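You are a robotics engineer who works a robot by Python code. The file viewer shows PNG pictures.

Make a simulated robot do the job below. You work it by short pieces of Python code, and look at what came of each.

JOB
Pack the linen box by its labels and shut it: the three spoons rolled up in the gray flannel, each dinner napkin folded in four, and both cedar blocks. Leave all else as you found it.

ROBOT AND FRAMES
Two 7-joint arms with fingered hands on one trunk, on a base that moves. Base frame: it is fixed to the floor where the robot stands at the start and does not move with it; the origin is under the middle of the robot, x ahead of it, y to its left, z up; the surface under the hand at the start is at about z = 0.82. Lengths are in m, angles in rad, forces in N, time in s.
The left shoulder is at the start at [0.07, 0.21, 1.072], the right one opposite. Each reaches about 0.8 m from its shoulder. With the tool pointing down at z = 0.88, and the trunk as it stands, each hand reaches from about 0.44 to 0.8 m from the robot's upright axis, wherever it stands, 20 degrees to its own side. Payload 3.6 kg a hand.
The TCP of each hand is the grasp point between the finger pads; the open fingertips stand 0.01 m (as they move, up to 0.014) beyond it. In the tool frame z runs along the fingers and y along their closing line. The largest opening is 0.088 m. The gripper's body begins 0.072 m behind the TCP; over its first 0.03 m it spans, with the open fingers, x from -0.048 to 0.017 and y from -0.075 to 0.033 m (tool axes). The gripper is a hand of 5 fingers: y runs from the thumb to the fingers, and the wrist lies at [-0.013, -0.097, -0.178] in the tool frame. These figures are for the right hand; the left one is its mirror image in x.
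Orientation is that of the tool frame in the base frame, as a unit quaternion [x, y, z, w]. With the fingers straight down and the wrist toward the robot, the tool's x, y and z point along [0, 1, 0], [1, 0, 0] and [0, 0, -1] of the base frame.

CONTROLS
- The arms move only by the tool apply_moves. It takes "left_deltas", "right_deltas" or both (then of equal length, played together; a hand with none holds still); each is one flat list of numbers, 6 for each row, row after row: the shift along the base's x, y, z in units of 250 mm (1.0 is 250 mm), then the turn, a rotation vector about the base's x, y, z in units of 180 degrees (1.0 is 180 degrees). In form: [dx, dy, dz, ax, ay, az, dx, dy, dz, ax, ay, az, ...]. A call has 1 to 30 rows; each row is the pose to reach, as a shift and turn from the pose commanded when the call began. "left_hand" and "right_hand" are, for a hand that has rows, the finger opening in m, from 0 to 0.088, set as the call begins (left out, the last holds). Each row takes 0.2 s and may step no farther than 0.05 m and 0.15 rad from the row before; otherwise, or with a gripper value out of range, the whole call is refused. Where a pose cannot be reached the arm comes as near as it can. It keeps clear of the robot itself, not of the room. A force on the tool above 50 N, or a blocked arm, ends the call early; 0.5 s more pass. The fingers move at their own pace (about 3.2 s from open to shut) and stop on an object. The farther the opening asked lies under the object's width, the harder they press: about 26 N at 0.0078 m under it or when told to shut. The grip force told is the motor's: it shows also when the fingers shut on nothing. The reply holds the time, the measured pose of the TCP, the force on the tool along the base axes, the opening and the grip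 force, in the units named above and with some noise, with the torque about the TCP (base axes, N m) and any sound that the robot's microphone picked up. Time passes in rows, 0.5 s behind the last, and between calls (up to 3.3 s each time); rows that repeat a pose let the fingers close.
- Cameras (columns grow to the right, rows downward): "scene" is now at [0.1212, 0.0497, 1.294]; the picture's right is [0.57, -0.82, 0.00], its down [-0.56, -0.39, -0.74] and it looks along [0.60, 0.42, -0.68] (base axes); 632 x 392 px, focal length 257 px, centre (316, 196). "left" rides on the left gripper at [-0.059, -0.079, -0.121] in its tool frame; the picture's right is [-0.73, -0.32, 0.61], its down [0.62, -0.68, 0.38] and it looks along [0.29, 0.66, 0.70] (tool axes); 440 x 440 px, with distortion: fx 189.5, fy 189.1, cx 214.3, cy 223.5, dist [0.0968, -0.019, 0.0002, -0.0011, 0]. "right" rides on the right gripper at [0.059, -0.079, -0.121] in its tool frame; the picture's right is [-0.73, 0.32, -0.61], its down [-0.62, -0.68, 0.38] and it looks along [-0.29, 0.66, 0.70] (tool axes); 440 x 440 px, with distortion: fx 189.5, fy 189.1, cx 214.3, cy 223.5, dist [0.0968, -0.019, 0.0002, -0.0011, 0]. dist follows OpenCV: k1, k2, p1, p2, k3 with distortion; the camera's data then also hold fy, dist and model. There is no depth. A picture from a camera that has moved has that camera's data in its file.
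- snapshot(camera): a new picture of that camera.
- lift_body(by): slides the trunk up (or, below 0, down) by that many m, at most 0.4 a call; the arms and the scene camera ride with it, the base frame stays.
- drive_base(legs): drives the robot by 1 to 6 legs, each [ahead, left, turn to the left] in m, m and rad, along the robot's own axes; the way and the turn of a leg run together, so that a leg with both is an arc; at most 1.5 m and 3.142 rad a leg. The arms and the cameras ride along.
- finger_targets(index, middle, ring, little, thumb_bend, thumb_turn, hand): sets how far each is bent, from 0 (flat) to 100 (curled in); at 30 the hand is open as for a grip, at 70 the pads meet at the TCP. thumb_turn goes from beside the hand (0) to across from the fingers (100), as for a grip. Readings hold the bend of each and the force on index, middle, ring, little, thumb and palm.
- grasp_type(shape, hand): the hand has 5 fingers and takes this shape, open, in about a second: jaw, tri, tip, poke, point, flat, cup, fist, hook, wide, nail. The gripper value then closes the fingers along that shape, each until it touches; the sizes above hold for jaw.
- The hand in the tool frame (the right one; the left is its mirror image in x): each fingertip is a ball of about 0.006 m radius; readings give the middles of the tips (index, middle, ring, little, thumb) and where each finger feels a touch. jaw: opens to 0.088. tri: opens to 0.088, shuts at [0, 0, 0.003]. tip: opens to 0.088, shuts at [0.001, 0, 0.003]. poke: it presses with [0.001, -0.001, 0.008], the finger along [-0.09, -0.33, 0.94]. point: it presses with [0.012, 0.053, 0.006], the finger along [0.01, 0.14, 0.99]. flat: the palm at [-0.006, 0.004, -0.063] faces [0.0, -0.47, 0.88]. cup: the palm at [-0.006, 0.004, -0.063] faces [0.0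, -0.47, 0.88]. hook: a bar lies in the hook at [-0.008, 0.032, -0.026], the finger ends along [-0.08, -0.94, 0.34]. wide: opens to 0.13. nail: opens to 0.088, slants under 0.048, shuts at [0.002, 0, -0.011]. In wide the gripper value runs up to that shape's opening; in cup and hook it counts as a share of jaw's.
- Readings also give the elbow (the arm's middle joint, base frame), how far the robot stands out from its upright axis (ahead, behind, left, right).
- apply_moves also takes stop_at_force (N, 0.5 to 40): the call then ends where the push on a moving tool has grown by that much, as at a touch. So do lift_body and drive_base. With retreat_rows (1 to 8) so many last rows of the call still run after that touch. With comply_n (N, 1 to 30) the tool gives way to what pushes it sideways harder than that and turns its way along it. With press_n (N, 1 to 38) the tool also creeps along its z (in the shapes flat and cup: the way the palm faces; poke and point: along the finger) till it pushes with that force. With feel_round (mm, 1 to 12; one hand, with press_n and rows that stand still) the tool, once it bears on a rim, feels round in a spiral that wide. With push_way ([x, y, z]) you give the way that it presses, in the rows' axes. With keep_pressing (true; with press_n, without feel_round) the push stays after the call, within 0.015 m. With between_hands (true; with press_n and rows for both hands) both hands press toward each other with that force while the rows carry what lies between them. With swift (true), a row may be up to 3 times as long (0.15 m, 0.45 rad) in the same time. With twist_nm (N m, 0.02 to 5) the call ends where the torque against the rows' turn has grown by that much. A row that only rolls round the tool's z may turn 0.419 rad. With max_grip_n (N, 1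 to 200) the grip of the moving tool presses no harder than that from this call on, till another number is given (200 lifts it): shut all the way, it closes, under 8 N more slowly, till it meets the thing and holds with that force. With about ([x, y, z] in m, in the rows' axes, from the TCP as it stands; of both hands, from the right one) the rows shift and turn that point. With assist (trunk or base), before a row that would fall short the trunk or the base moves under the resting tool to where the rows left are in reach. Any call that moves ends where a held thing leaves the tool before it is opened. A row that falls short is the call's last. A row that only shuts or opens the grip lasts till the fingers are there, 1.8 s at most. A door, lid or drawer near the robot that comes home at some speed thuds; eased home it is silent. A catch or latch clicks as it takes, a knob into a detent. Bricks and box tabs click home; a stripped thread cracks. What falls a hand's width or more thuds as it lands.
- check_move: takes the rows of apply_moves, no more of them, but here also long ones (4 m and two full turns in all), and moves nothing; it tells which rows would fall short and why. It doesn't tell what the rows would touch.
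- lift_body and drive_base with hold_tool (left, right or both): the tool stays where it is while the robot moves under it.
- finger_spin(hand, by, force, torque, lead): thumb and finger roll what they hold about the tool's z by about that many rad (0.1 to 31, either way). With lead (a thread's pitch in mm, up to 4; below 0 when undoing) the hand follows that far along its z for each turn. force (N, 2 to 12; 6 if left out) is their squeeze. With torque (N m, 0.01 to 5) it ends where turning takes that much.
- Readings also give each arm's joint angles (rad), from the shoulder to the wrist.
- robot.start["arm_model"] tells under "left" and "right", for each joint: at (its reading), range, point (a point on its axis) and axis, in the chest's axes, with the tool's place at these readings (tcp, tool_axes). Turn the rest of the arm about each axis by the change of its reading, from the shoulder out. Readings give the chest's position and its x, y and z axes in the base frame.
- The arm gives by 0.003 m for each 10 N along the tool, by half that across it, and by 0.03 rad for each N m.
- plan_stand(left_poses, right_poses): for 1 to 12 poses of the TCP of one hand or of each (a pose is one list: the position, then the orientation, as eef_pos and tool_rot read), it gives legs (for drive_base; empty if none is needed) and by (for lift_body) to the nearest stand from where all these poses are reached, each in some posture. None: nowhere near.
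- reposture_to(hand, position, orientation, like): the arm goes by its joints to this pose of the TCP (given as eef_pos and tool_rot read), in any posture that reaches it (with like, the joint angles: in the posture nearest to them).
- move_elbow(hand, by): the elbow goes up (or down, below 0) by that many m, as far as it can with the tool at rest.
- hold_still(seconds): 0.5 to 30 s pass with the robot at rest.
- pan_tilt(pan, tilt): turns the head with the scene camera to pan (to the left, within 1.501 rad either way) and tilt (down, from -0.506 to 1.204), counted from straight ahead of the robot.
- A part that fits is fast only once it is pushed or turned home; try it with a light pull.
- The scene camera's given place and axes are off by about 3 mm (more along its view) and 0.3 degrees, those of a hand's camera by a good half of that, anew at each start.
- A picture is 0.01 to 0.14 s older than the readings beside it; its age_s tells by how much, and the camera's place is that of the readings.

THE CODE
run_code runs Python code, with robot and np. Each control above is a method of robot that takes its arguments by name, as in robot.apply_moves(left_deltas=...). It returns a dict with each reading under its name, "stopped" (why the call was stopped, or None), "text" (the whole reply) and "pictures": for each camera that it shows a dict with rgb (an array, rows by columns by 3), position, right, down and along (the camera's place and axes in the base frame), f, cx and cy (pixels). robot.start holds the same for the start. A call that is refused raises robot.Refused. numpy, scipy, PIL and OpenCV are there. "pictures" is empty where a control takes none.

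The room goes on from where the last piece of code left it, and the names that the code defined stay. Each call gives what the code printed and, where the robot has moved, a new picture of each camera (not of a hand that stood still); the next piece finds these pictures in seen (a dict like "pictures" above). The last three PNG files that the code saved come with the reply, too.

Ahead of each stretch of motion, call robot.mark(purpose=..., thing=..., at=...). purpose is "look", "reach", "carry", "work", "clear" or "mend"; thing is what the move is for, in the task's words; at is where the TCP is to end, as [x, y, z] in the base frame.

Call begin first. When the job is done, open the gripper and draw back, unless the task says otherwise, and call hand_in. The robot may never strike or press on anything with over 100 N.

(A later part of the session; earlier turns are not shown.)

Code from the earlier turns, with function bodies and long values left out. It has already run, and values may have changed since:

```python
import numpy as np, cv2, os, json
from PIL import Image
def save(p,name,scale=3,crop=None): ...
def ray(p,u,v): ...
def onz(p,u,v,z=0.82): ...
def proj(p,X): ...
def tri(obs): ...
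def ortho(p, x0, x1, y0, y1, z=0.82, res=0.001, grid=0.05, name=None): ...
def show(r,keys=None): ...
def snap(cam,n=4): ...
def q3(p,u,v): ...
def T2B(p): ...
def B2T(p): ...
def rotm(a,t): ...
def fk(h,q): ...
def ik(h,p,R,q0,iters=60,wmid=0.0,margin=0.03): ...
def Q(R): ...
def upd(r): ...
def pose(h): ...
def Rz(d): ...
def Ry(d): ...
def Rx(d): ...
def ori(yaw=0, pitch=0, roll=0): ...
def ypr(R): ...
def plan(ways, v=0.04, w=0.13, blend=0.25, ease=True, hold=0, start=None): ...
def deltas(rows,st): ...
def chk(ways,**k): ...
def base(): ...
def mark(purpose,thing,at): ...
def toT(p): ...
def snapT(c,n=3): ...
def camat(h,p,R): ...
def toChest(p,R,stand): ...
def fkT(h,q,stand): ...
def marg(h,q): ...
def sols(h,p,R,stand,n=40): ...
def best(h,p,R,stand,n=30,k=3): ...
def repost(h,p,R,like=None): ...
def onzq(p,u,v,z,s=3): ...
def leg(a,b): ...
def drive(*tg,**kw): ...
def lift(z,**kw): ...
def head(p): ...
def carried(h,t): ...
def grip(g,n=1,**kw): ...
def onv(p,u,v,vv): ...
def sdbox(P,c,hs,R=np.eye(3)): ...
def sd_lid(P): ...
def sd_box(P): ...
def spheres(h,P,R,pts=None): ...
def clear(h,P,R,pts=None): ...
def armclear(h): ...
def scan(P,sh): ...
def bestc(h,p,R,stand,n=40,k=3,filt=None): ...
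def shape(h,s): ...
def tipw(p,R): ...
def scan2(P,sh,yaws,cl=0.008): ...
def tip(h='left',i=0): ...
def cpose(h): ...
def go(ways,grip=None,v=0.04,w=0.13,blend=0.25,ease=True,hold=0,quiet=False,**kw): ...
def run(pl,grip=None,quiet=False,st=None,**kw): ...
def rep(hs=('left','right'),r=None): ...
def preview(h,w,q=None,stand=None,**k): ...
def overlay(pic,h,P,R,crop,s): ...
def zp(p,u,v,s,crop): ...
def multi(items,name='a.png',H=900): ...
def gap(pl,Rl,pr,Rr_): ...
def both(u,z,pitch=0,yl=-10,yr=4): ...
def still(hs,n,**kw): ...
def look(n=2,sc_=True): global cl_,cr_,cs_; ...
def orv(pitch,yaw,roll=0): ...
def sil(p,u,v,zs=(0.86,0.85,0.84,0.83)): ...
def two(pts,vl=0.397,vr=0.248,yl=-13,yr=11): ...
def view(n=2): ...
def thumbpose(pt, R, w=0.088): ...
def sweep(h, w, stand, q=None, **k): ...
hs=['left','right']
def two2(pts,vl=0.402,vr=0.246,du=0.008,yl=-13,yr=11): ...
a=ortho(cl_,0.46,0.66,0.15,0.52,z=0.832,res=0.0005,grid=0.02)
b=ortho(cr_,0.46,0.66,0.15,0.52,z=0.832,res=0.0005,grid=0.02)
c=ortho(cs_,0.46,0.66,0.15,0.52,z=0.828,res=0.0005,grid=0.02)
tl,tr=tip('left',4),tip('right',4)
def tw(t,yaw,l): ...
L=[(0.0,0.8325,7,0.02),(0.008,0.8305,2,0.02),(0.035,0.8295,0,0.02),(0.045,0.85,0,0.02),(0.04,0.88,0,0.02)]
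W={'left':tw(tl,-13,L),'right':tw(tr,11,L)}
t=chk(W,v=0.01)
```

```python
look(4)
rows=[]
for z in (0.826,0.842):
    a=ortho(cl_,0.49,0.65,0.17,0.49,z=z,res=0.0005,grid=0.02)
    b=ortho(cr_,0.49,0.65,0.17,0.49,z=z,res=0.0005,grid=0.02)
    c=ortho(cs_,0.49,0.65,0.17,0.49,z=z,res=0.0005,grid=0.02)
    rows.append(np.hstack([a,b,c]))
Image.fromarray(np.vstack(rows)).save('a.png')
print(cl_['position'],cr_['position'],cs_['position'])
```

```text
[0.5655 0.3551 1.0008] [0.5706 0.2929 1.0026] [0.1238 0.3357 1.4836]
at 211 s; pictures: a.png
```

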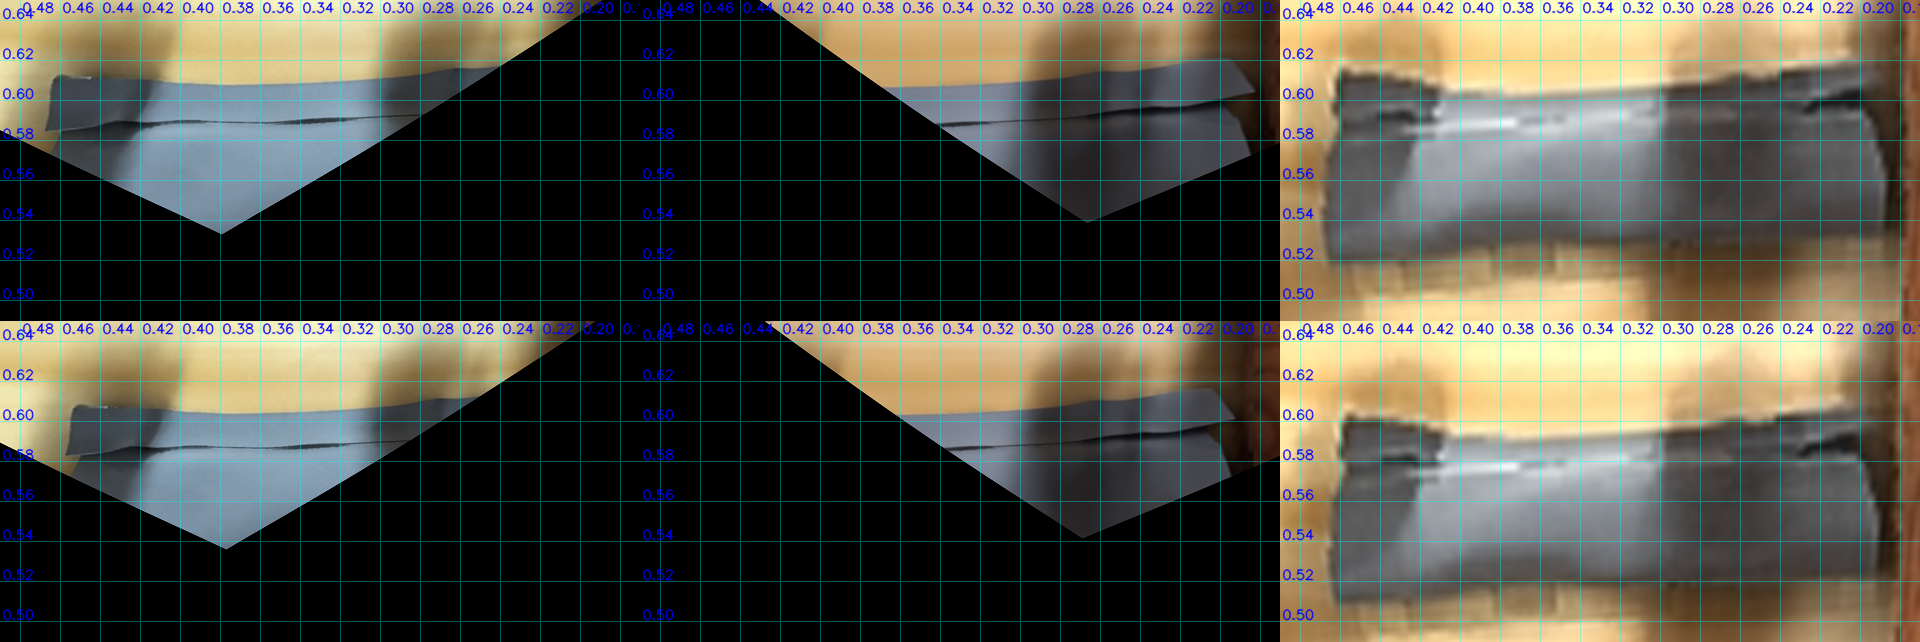

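```python
def fingpose(pt,R,w):
    return np.array(pt)-R@np.array([0,(w/2+0.006),0.003])
Rl,Rr_1=orv(10,-13),orv(10,11)
pl1=fingpose((0.595,0.400,0.8335),Rl,0.012);pr1=fingpose((0.602,0.248,0.8335),Rr_1,0.012)
W={'left':[(pl1+[0.012,0,0.028],Rl),(pl1+[0,0,0.012],Rl),(pl1,Rl)],'right':[(pr1+[0.012,0,0.028],Rr_1),(pr1+[0,0,0.012],Rr_1),(pr1,Rr_1)]}
print(pl1,pr1,gap(pl1,Rl,pr1,Rr_1))
t=chk(W,v=0.01)
if 'every row' in t:
    mark('reach','hem of the gray flannel',pl1)
    r=go(W,grip={'left':0.012,'right':0.012},v=[0.02,0.012,0.005])
    view()
```

```text
[0.584  0.4027 0.8385] [0.5909 0.2457 0.8385] 0.020911110456617157
every row is in reach
left fingertips at the last pose, as now bent (base frame): [[0.549, 0.459, 0.833], [0.55, 0.473, 0.832], [0.552, 0.488, 0.835], [0.557, 0.499, 0.845], [0.517, 0.467, 0.84]]
right fingertips at the last pose, as now bent (base frame): [[0.572, 0.321, 0.833], [0.576, 0.307, 0.833], [0.582, 0.294, 0.835], [0.589, 0.282, 0.844], [0.543, 0.306, 0.839]]
t 214.0 stopped None 
left [0.5839 0.4026 0.8389] ypr [-12.6   9.6  -2.1] F [-0.  -0.1  0.7] w 0.0145 gf 0.4 ff [0.0, 0.0, 0.0, 0.0, 0.0, 0.0] q [1.31, 0.31, -2.03, 1.18, 1.05, -0.64, 1.06] el [0.35 0.61 1.19]
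right [0.591  0.2466 0.8387] ypr [10.8 10.   1.9] F [ 0.1 -0.1 -0.8] w 0.0117 gf 0.0 ff [0.0, 0.0, 0.1, 0.1, 0.0, 0.0] q [1.26, 0.35, -1.94, 1.15, 1.03, -0.68, 1.01] el [0.35 0.04 1.18]
at 214 s; pictures: scene, right, left, a.png, b.png
```

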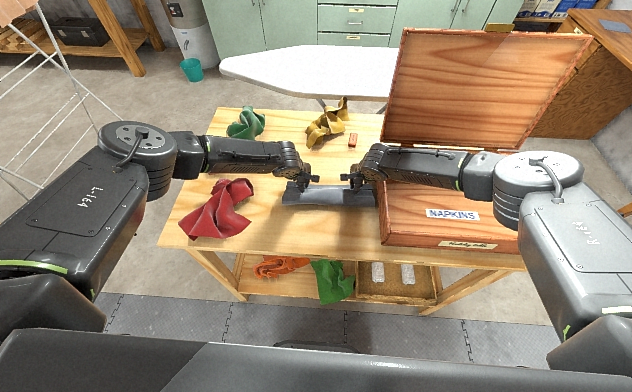

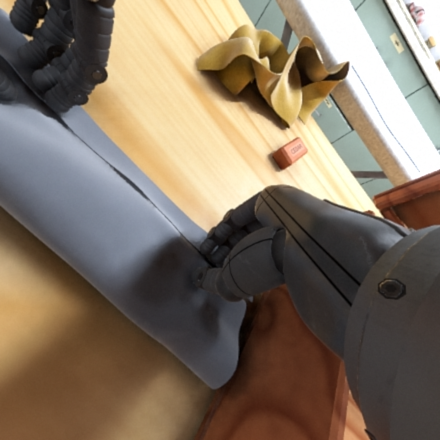

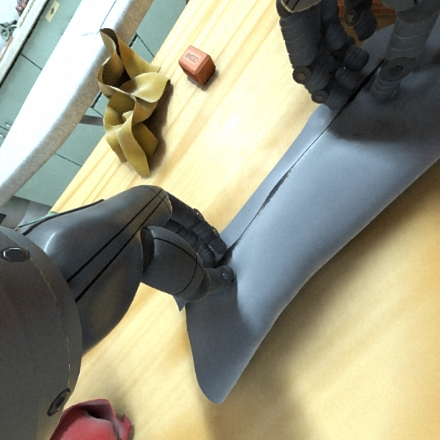

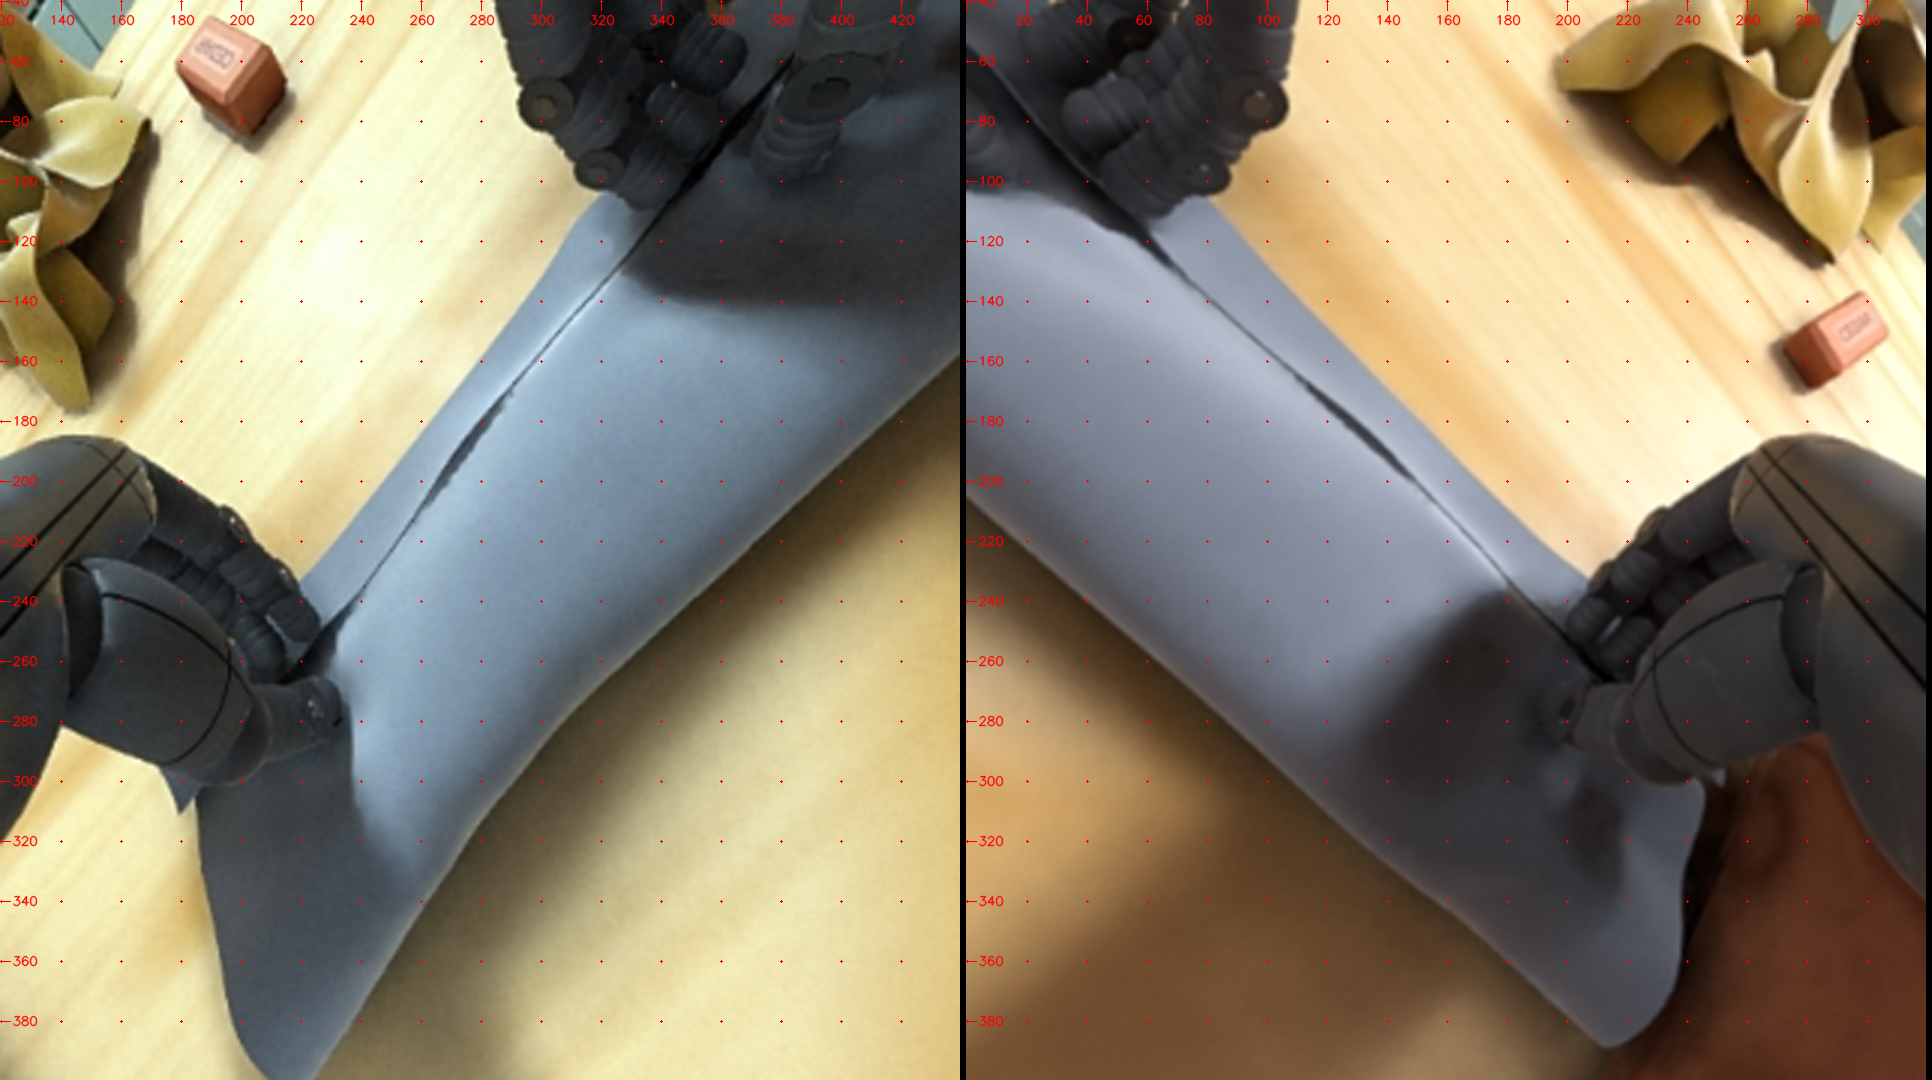

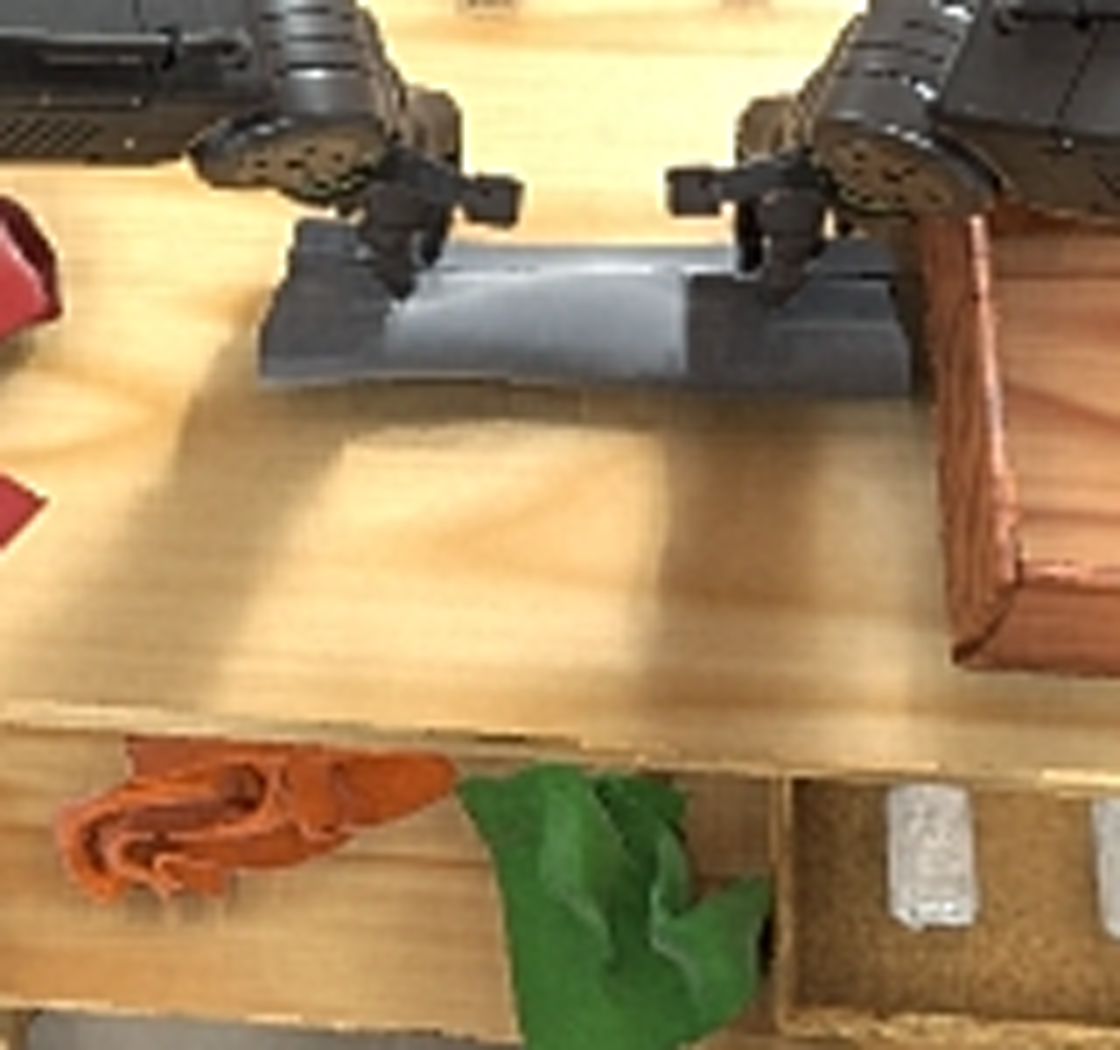

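```python
st={h:cpose(h) for h in hs}
mark('work','hem of the gray flannel',st['left'][0]+[0.022,0,0])
r=still(hs,4,press_n=5)
st={h:pose(h) for h in hs}
P={}
for h,y in (('left',-13),('right',11)):
    p,R=st[h];rows=[]
    for i in range(9):
        f=min(1,(i+1)/8);w=0.012+0.044*f;pt=np.degrees(np.arcsin(np.sin(np.radians(10))*0.025/(w+0.013)))-1.5*f
        rows.append((p+Rz(y)@np.array([0.022*f,0,0]),orv(pt,y)))
    P[h]=rows
r=run(P,grip={'left':0.056,'right':0.056},st=st,press_n=5)
view()
```

```text
t 215.1 stopped stopped in row 3 (left hand): the held thing left the tool; the commanded pose is now the measured one 
left [0.5836 0.4023 0.8378] ypr [-12.6   9.5  -2.1] F [ 0.1 -0.5  0.6] w 0.0116 gf 0.0 ff [0.0, 0.1, 0.0, 0.0, 0.1, 0.1] q [1.31, 0.31, -2.03, 1.18, 1.04, -0.64, 1.06] el [0.35 0.61 1.19]
right [0.5908 0.2463 0.8364] ypr [10.8 10.   1.9] F [-0.1  0.  -0.5] w 0.0117 gf 0.1 ff [0.1, 0.0, 0.1, 0.1, 0.0, 0.0] q [1.26, 0.35, -1.94, 1.15, 1.03, -0.68, 1.0] el [0.35 0.04 1.18]
t 217.5 stopped None 
left [0.6029 0.3975 0.8308] ypr [-12.8   1.8  -0.4] F [-1.9  0.7  4.1] w 0.0555 gf 0.1 ff [0.4, 3.8, 0.0, 0.1, 0.0, 0.1] q [1.25, 0.29, -2.01, 1.13, 0.77, -0.6, 1.24] el [0.35 0.61 1.17]
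right [0.6106 0.2513 0.8318] ypr [11.   2.2  0.7] F [-1.5 -0.5  4.8] w 0.0563 gf 0.1 ff [0.0, 0.6, 0.0, 0.1, 0.1, 0.0] q [1.22, 0.33, -1.92, 1.11, 0.78, -0.62, 1.16] el [0.34 0.05 1.17]
at 218 s; pictures: scene, right, left, a.png, b.png
```

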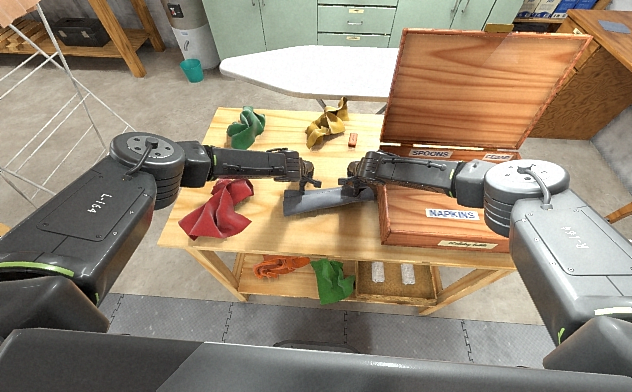

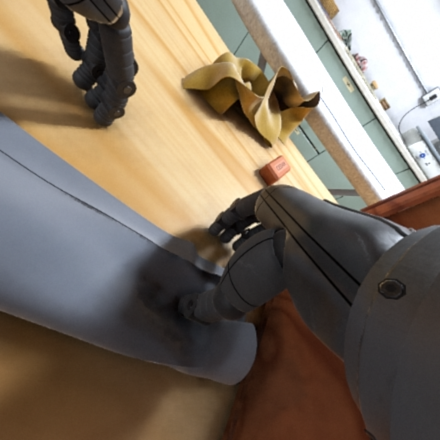

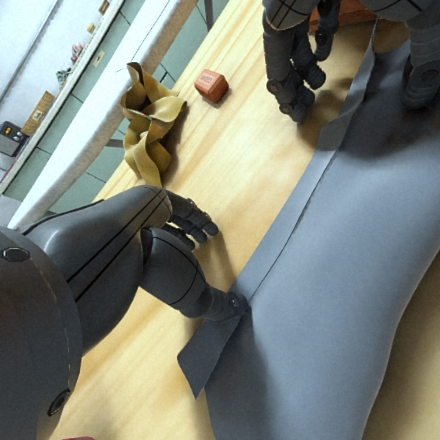

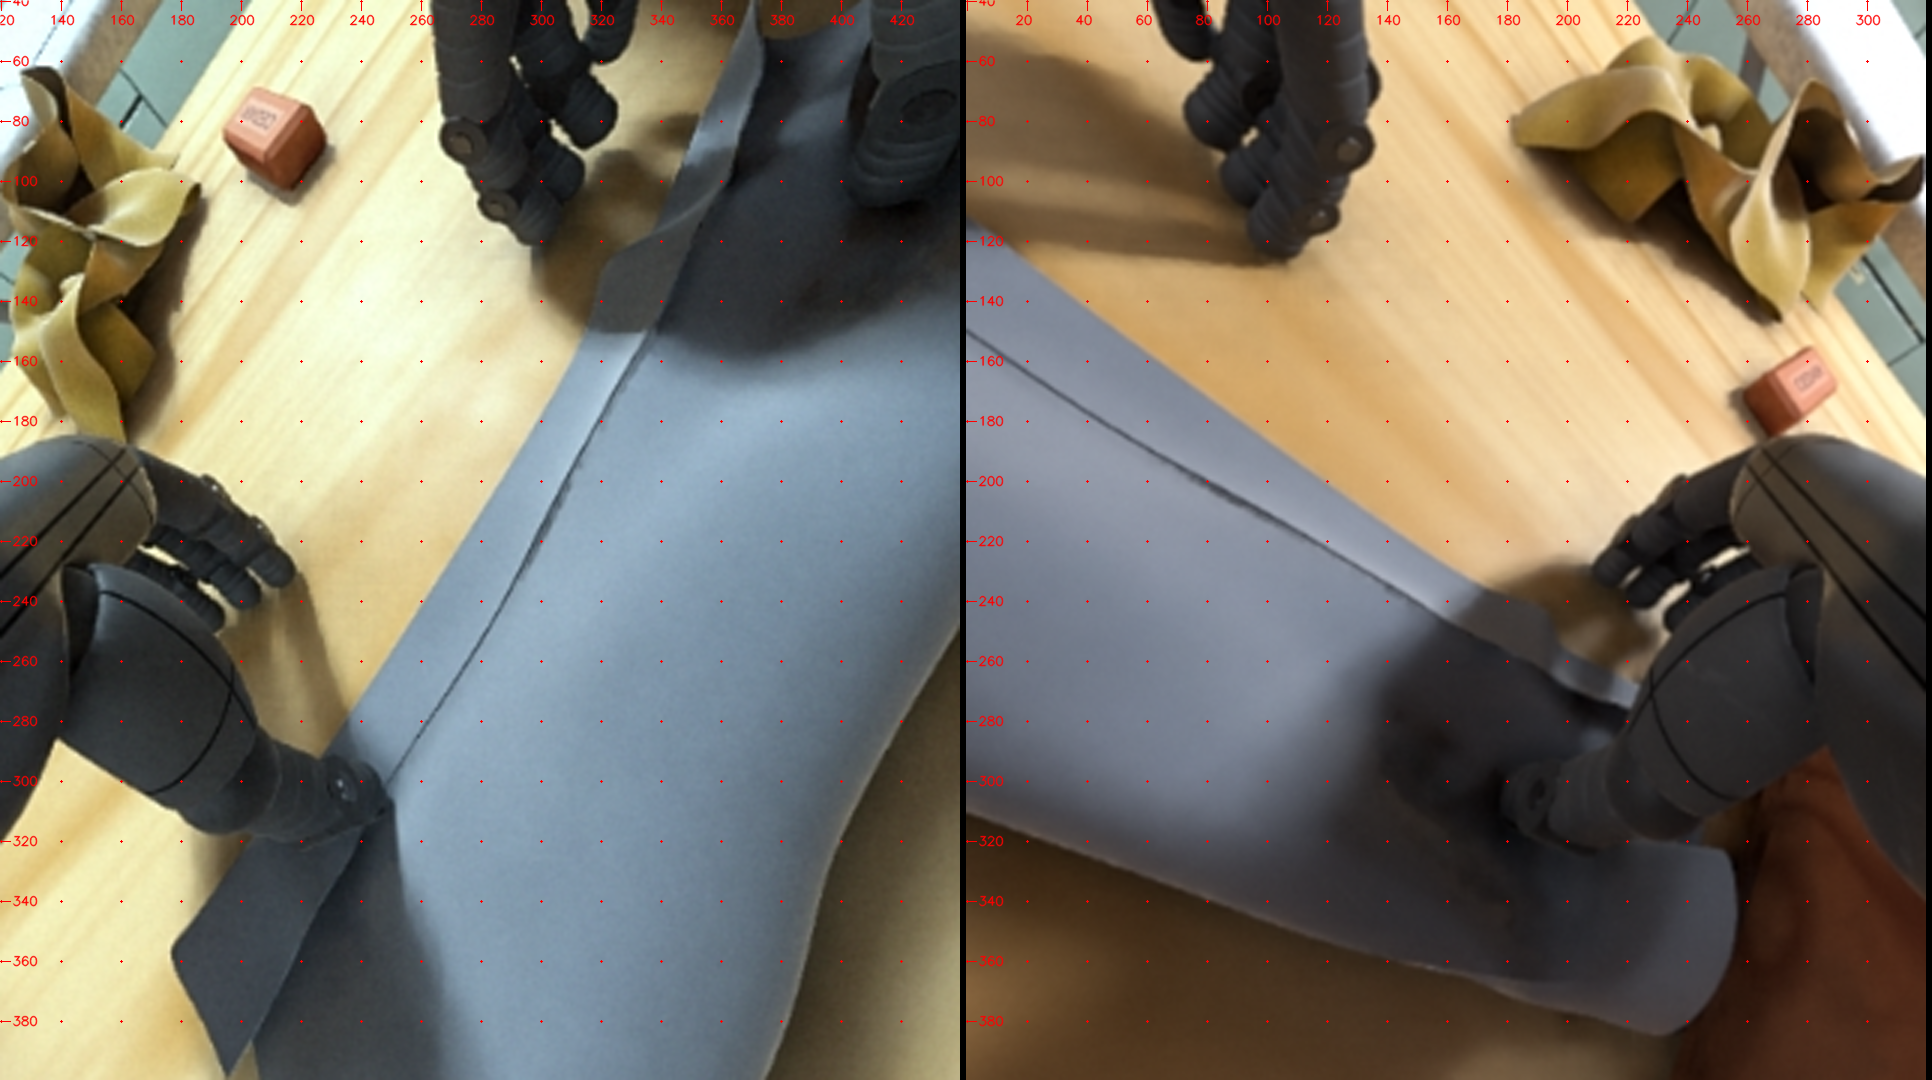

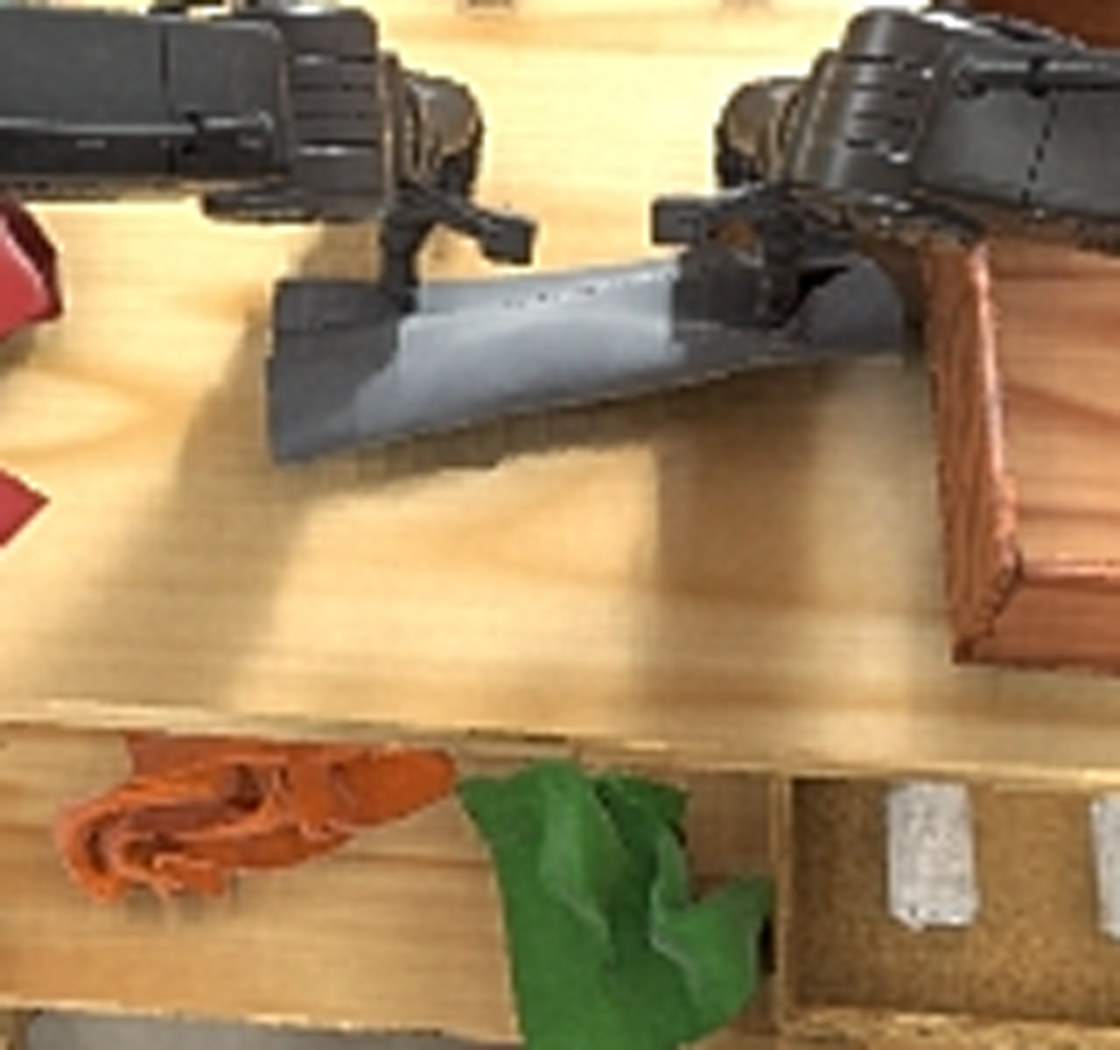

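```python
t0=tip('left',4);print(t0,tip('right',4),tip('left',0))
Rl=orv(-7,-13)
pa=thumbpose((t0[0]+0.004,t0[1],0.8325),Rl,0.056)
mark('mend','hem of the gray flannel',pa+[0.035,0,0])
r=go({'left':[(pa,Rl)]},v=0.003,w=0.06)
r=still(['left'],4,press_n=4)
p,R=pose('left');print(tip('left',4))
r=run({'left':[(p+np.array([0.005*(i+1),0,0]),R) for i in range(7)]},st={'left':(p,R)},press_n=4)
print(tip('left',4))
view()
```

```text
[0.5686 0.4053 0.829 ] [0.5763 0.2445 0.8314] [0.6355 0.3851 0.8264]
t 220.0 stopped None 
left [0.6054 0.3976 0.8376] ypr [-12.9  -6.6   1.3] F [ 0.5 -0.3 -0.3] w 0.0552 gf 0.1 ff [0.1, 0.0, 0.0, 0.0, 0.0, 0.0] q [1.2, 0.35, -1.94, 1.24, 0.4, -0.66, 1.46] el [0.34 0.62 1.16]
t 221.5 stopped None 
left [0.6058 0.3977 0.8343] ypr [-12.9  -6.4   1.3] F [ 0.3 -0.3  6.3] w 0.0576 gf 0.0 ff [0.1, 0.1, 0.0, 0.0, 0.1, 0.1] q [1.19, 0.35, -1.94, 1.22, 0.4, -0.65, 1.46] el [0.34 0.62 1.16]
[0.5717 0.4049 0.8268]
t 223.6 stopped None 
left [0.6408 0.3983 0.8348] ypr [-12.9  -6.5   1.4] F [-0.7  0.3  0.6] w 0.0554 gf 0.0 ff [0.0, 0.0, 0.0, 0.1, 0.1, 0.0] q [1.2, 0.26, -1.95, 1.02, 0.54, -0.54, 1.34] el [0.35 0.6  1.16]
[0.608  0.4066 0.828 ]
at 224 s; pictures: scene, left, a.png, b.png
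```

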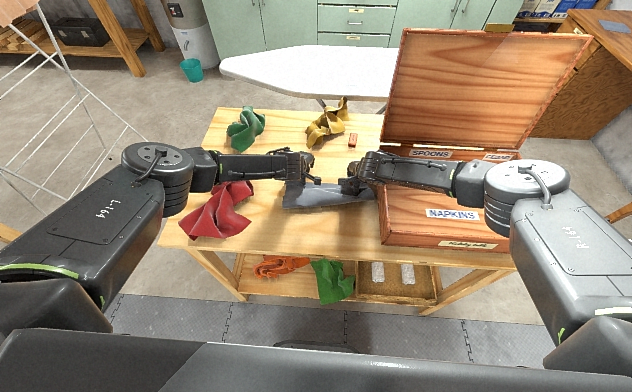

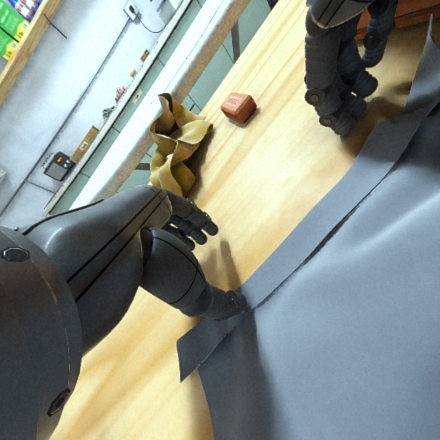

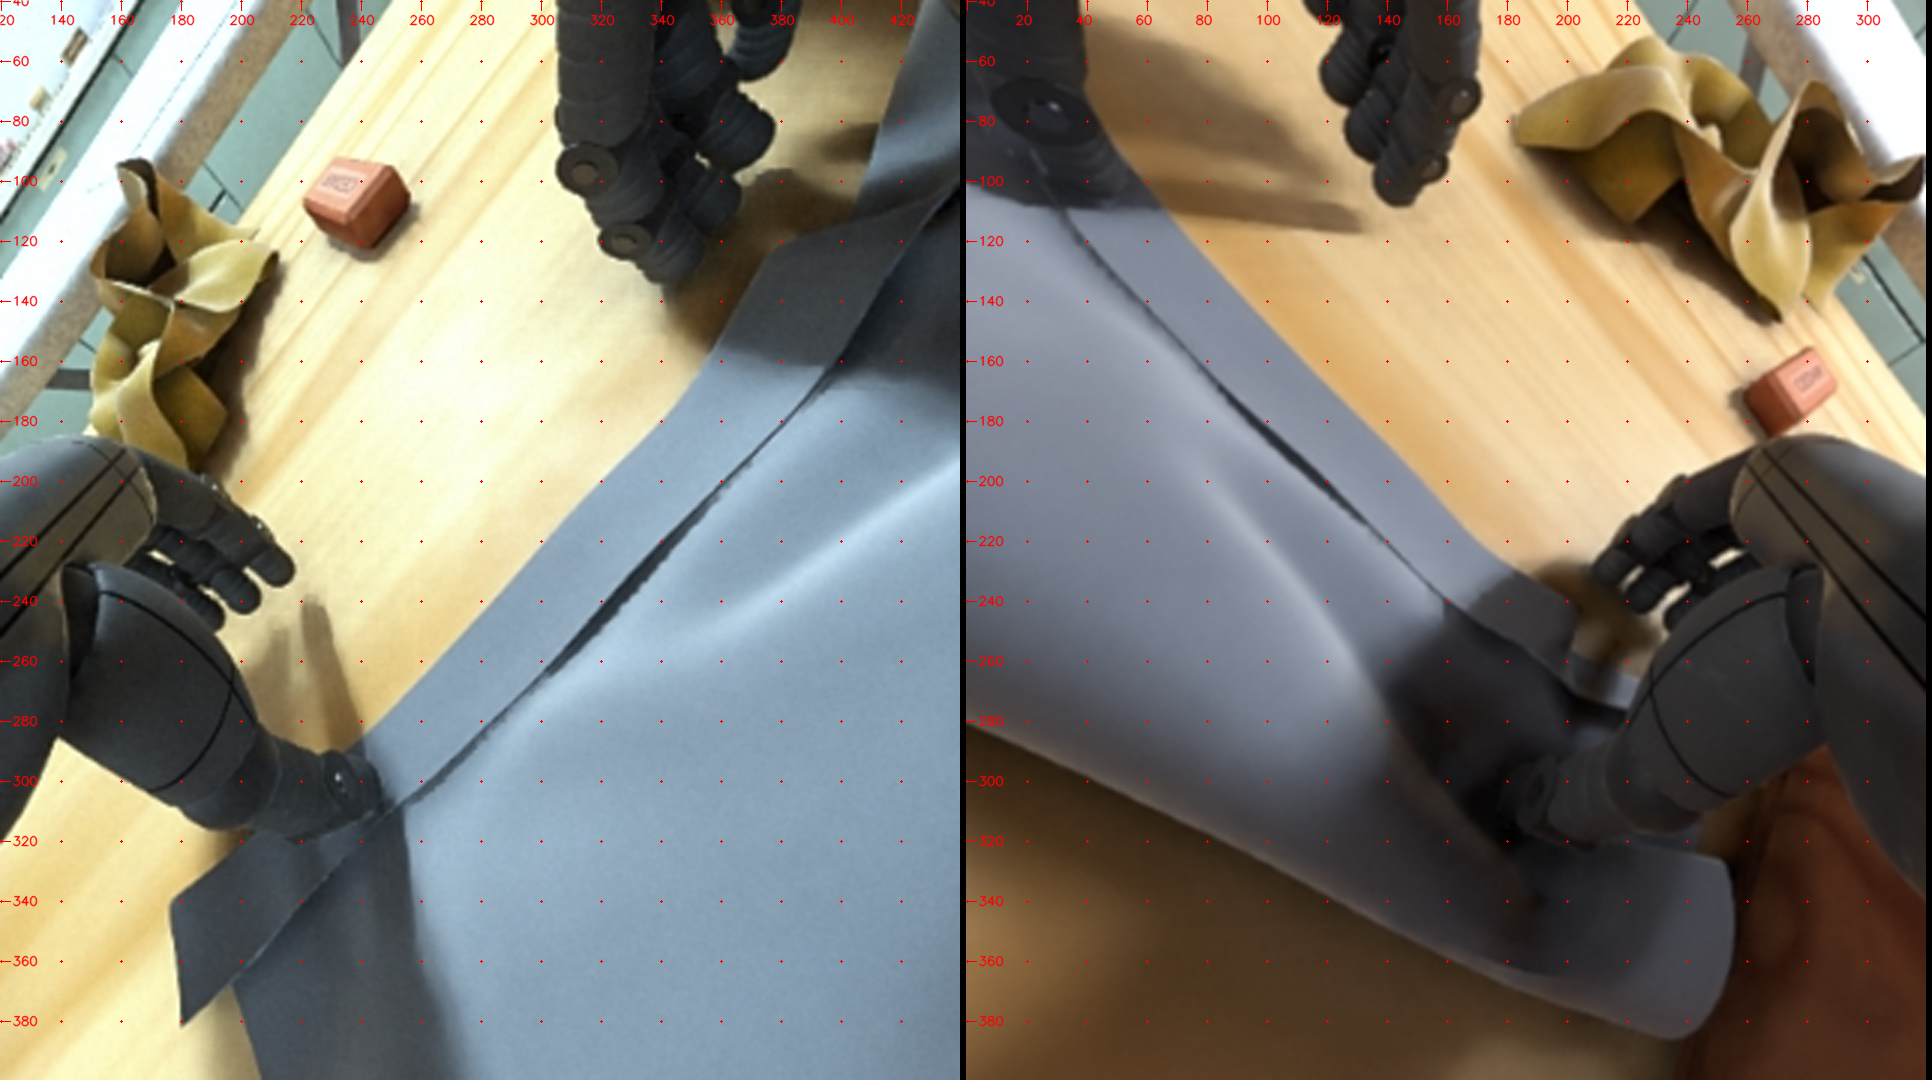

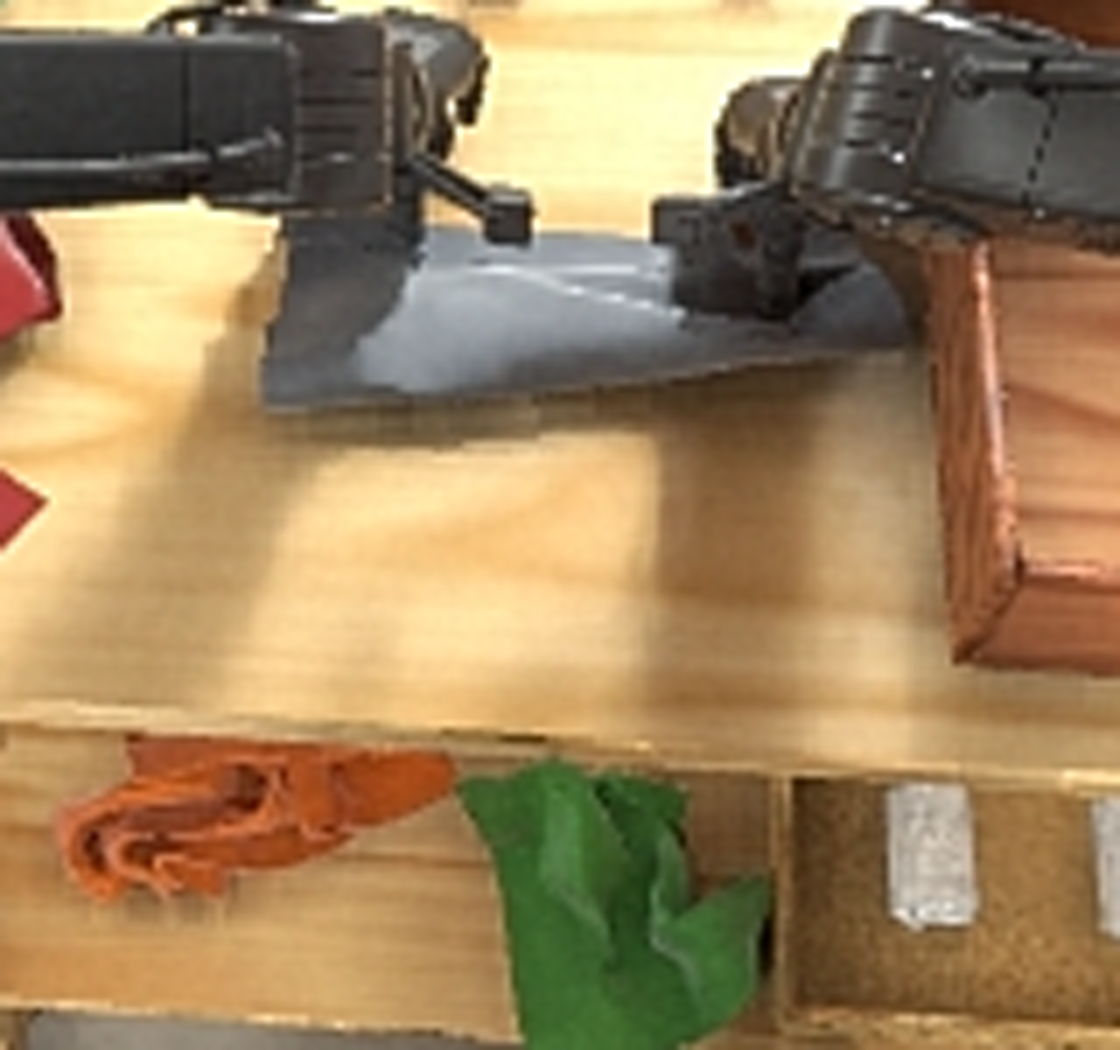

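```python
pl_,Rl_=cpose('left');pr_,Rr_0=cpose('right')
W={'left':[(pl_+[0,0,0.035],Rl_),((0.63,0.47,0.90),ori(-30,0)),((0.60,0.56,0.915),ori(-65,0))],
   'right':[(pr_+[0,0,0.035],Rr_0),((0.595,0.28,0.885),ori(8,-3)),((0.578,0.325,0.89),ori(3,-5))]}
P=plan(W,v=0.03);print([round(gap(*a,*b),3) for a,b in zip(P['left'],P['right'])]);t=chk(W,v=0.03)
if 'every row' in t:
    mark('reach','roll of gray flannel',(0.578,0.325,0.89))
    r=go(W,grip={'right':0.088},v=[0.012,0.03,0.035])
    look(3)
    multi([(cl_,(120,0,440,330),3),(cr_,(0,80,320,410),3)],'a.png')
    a=ortho(cl_,0.47,0.67,0.17,0.49,z=0.828,res=0.0005,grid=0.02);b=ortho(cr_,0.47,0.67,0.17,0.49,z=0.828,res=0.0005,grid=0.02);c=ortho(cs_,0.47,0.67,0.17,0.49,z=0.828,res=0.0005,grid=0.02)
    Image.fromarray(np.hstack([a,b,c])).save('b.png')
```

```text
[np.float64(0.013), np.float64(0.022), np.float64(0.045), np.float64(0.071), np.float64(0.094), np.float64(0.115), np.float64(0.135), np.float64(0.155), np.float64(0.169), np.float64(0.17)]
every row is in reach
left fingertips at the last pose, as now bent (base frame): [[0.546, 0.592, 0.911], [0.559, 0.6, 0.911], [0.57, 0.607, 0.914], [0.581, 0.612, 0.924], [0.515, 0.653, 0.911]]
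right fingertips at the last pose, as now bent (base frame): [[0.571, 0.398, 0.888], [0.573, 0.384, 0.888], [0.575, 0.37, 0.891], [0.577, 0.357, 0.901], [0.504, 0.381, 0.882]]
t 227.8 stopped None 
left [0.6001 0.5596 0.9139] ypr [-65.3   0.1  -0.2] F [-0.3 -0.3 -0.2] w 0.0563 gf 0.0 ff [0.0, 0.1, 0.1, 0.1, 0.0, 0.1] q [1.24, 0.7, -1.64, 1.04, 2.12, -0.81, -1.13] el [0.3  0.72 1.2 ]
right [0.5778 0.3247 0.8903] ypr [ 3.1 -5.2 -0.4] F [ 0.3 -0.2 -0.2] w 0.0876 gf 0.1 ff [0.0, 0.0, 0.1, 0.0, 0.0, 0.1] q [1.24, 0.28, -1.85, 1.42, 0.47, -1.04, 1.58] el [0.35 0.06 1.18]
at 228 s; pictures: scene, right, left, a.png, b.png
```

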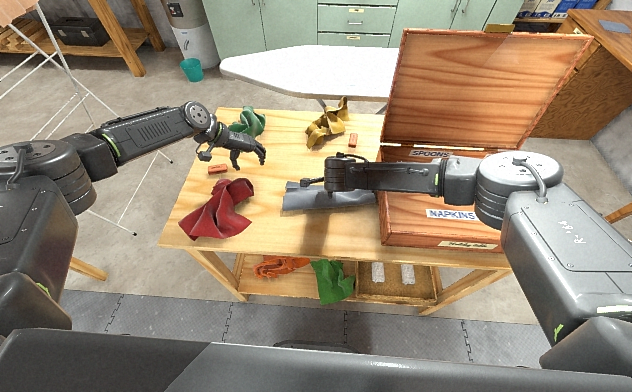

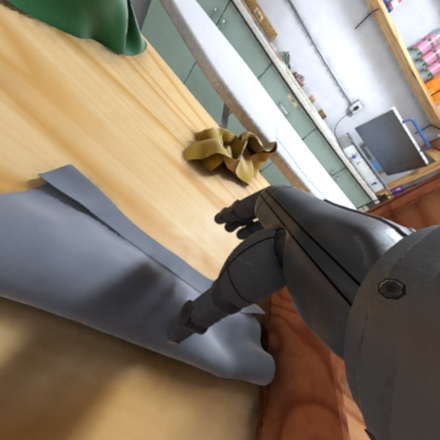

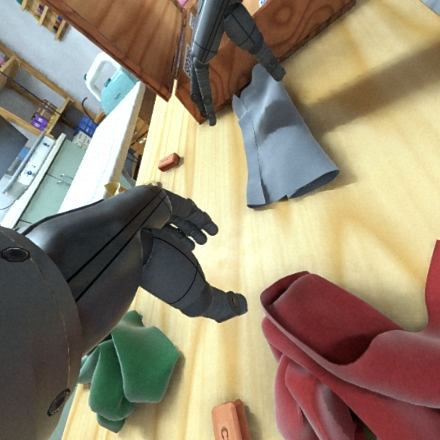

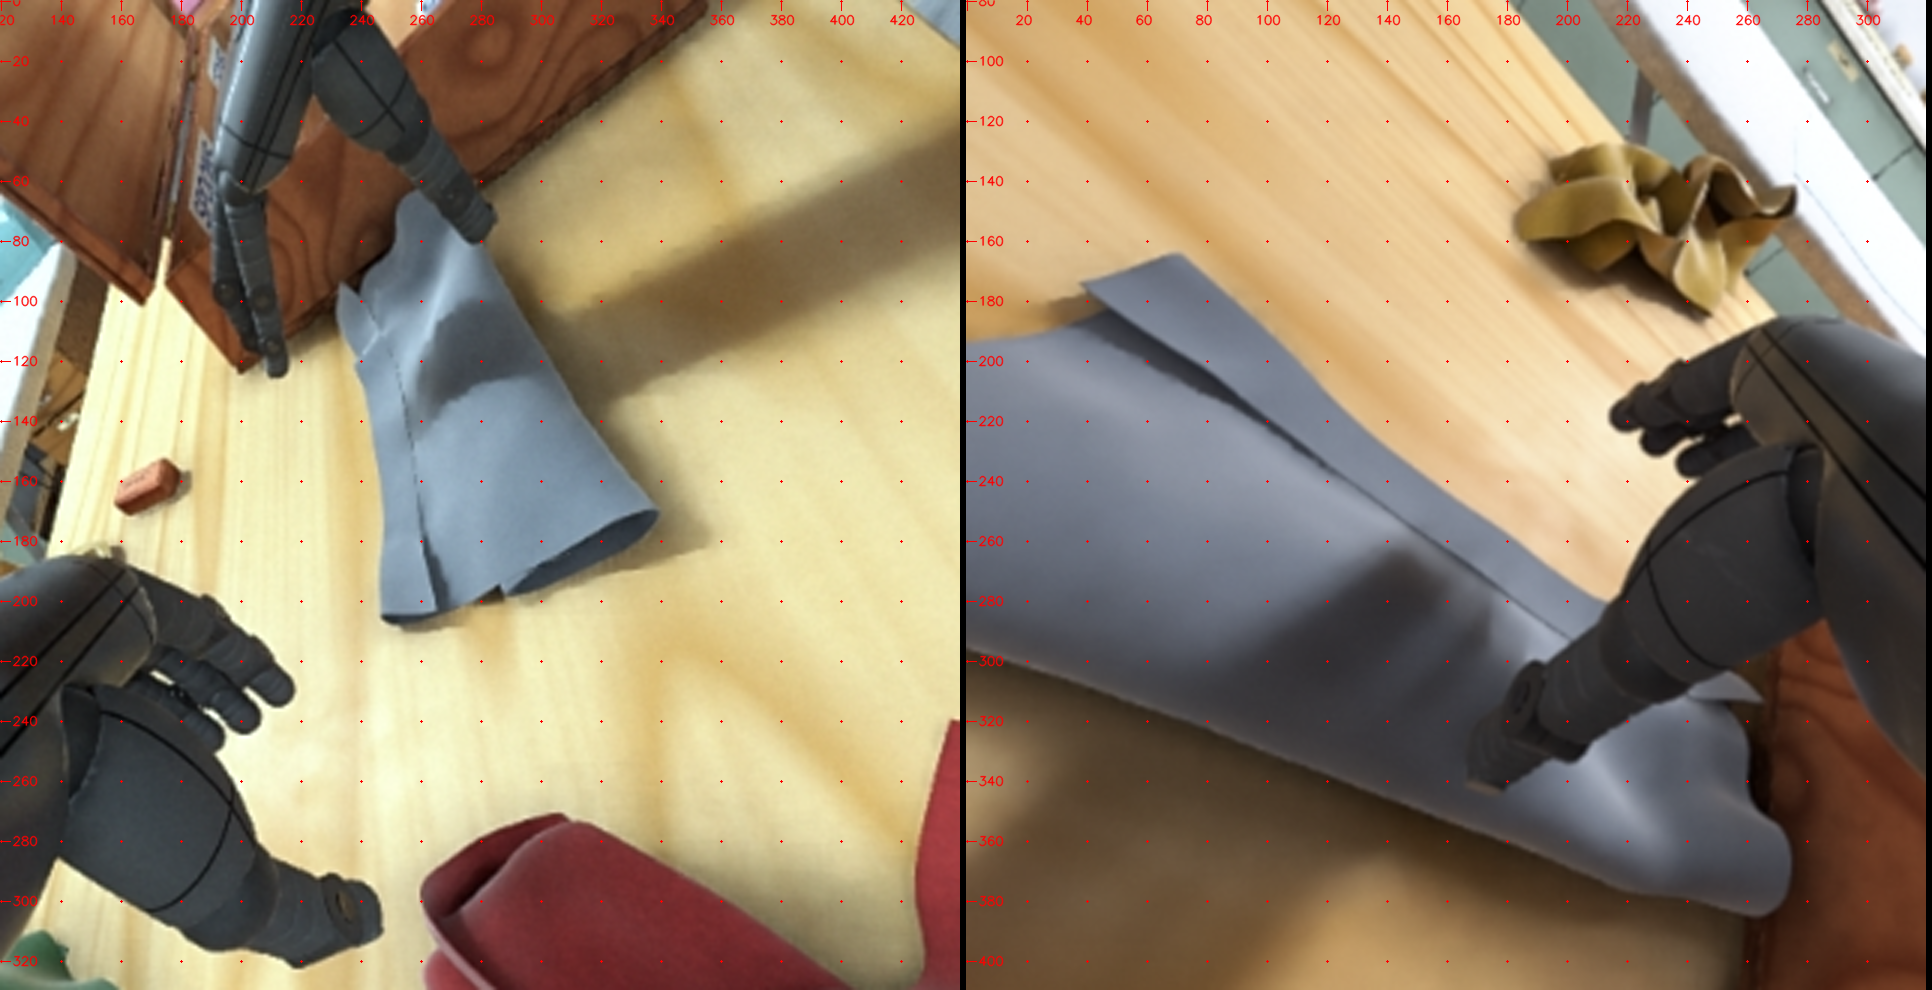

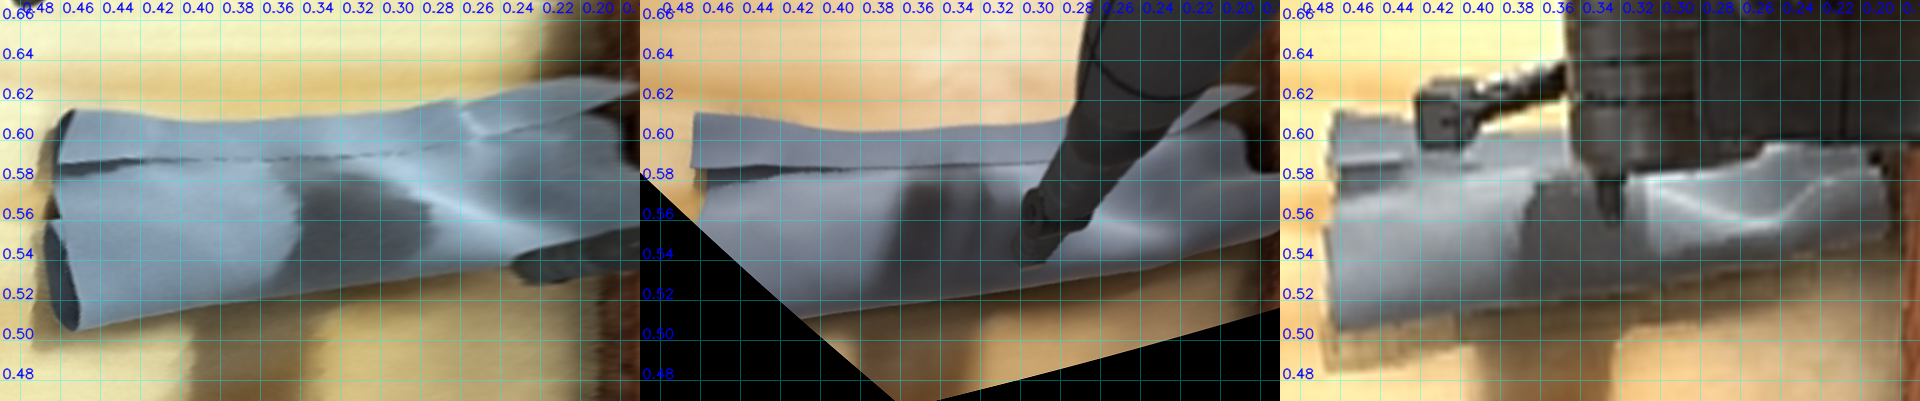

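```python
Rg=ori(6,-1.5);pg=np.array([0.546,0.345,0.8325])
W={'right':[(pg+[0.003,-0.002,0.035],Rg),(pg+[0,0,0.018],Rg),(pg,Rg)]}
t=chk(W,v=0.02)
if 'every row' in t:
    mark('reach','roll of gray flannel',pg)
    r=go(W,grip={'right':0.06},v=[0.008,0.008,0.006])
    look(3)
    multi([(cl_,(180,20,380,240),4.5),(cr_,(60,140,300,380),4)],'a.png')
```

```text
every row is in reach
right fingertips at the last pose, as now bent (base frame): [[0.55, 0.42, 0.832], [0.555, 0.407, 0.831], [0.557, 0.393, 0.834], [0.558, 0.38, 0.849], [0.454, 0.394, 0.83]]
t 230.7 stopped None 
right [0.5461 0.3451 0.8321] ypr [ 6.1 -1.6 -0. ] F [-0.  -0.2 -0.1] w 0.0609 gf 0.1 ff [0.0, 0.0, 0.1, 0.0, 0.0, 0.0] q [1.14, 0.21, -1.89, 1.33, 0.44, -0.96, 1.59] el [0.34 0.08 1.14]
at 231 s; pictures: scene, right, a.png
```

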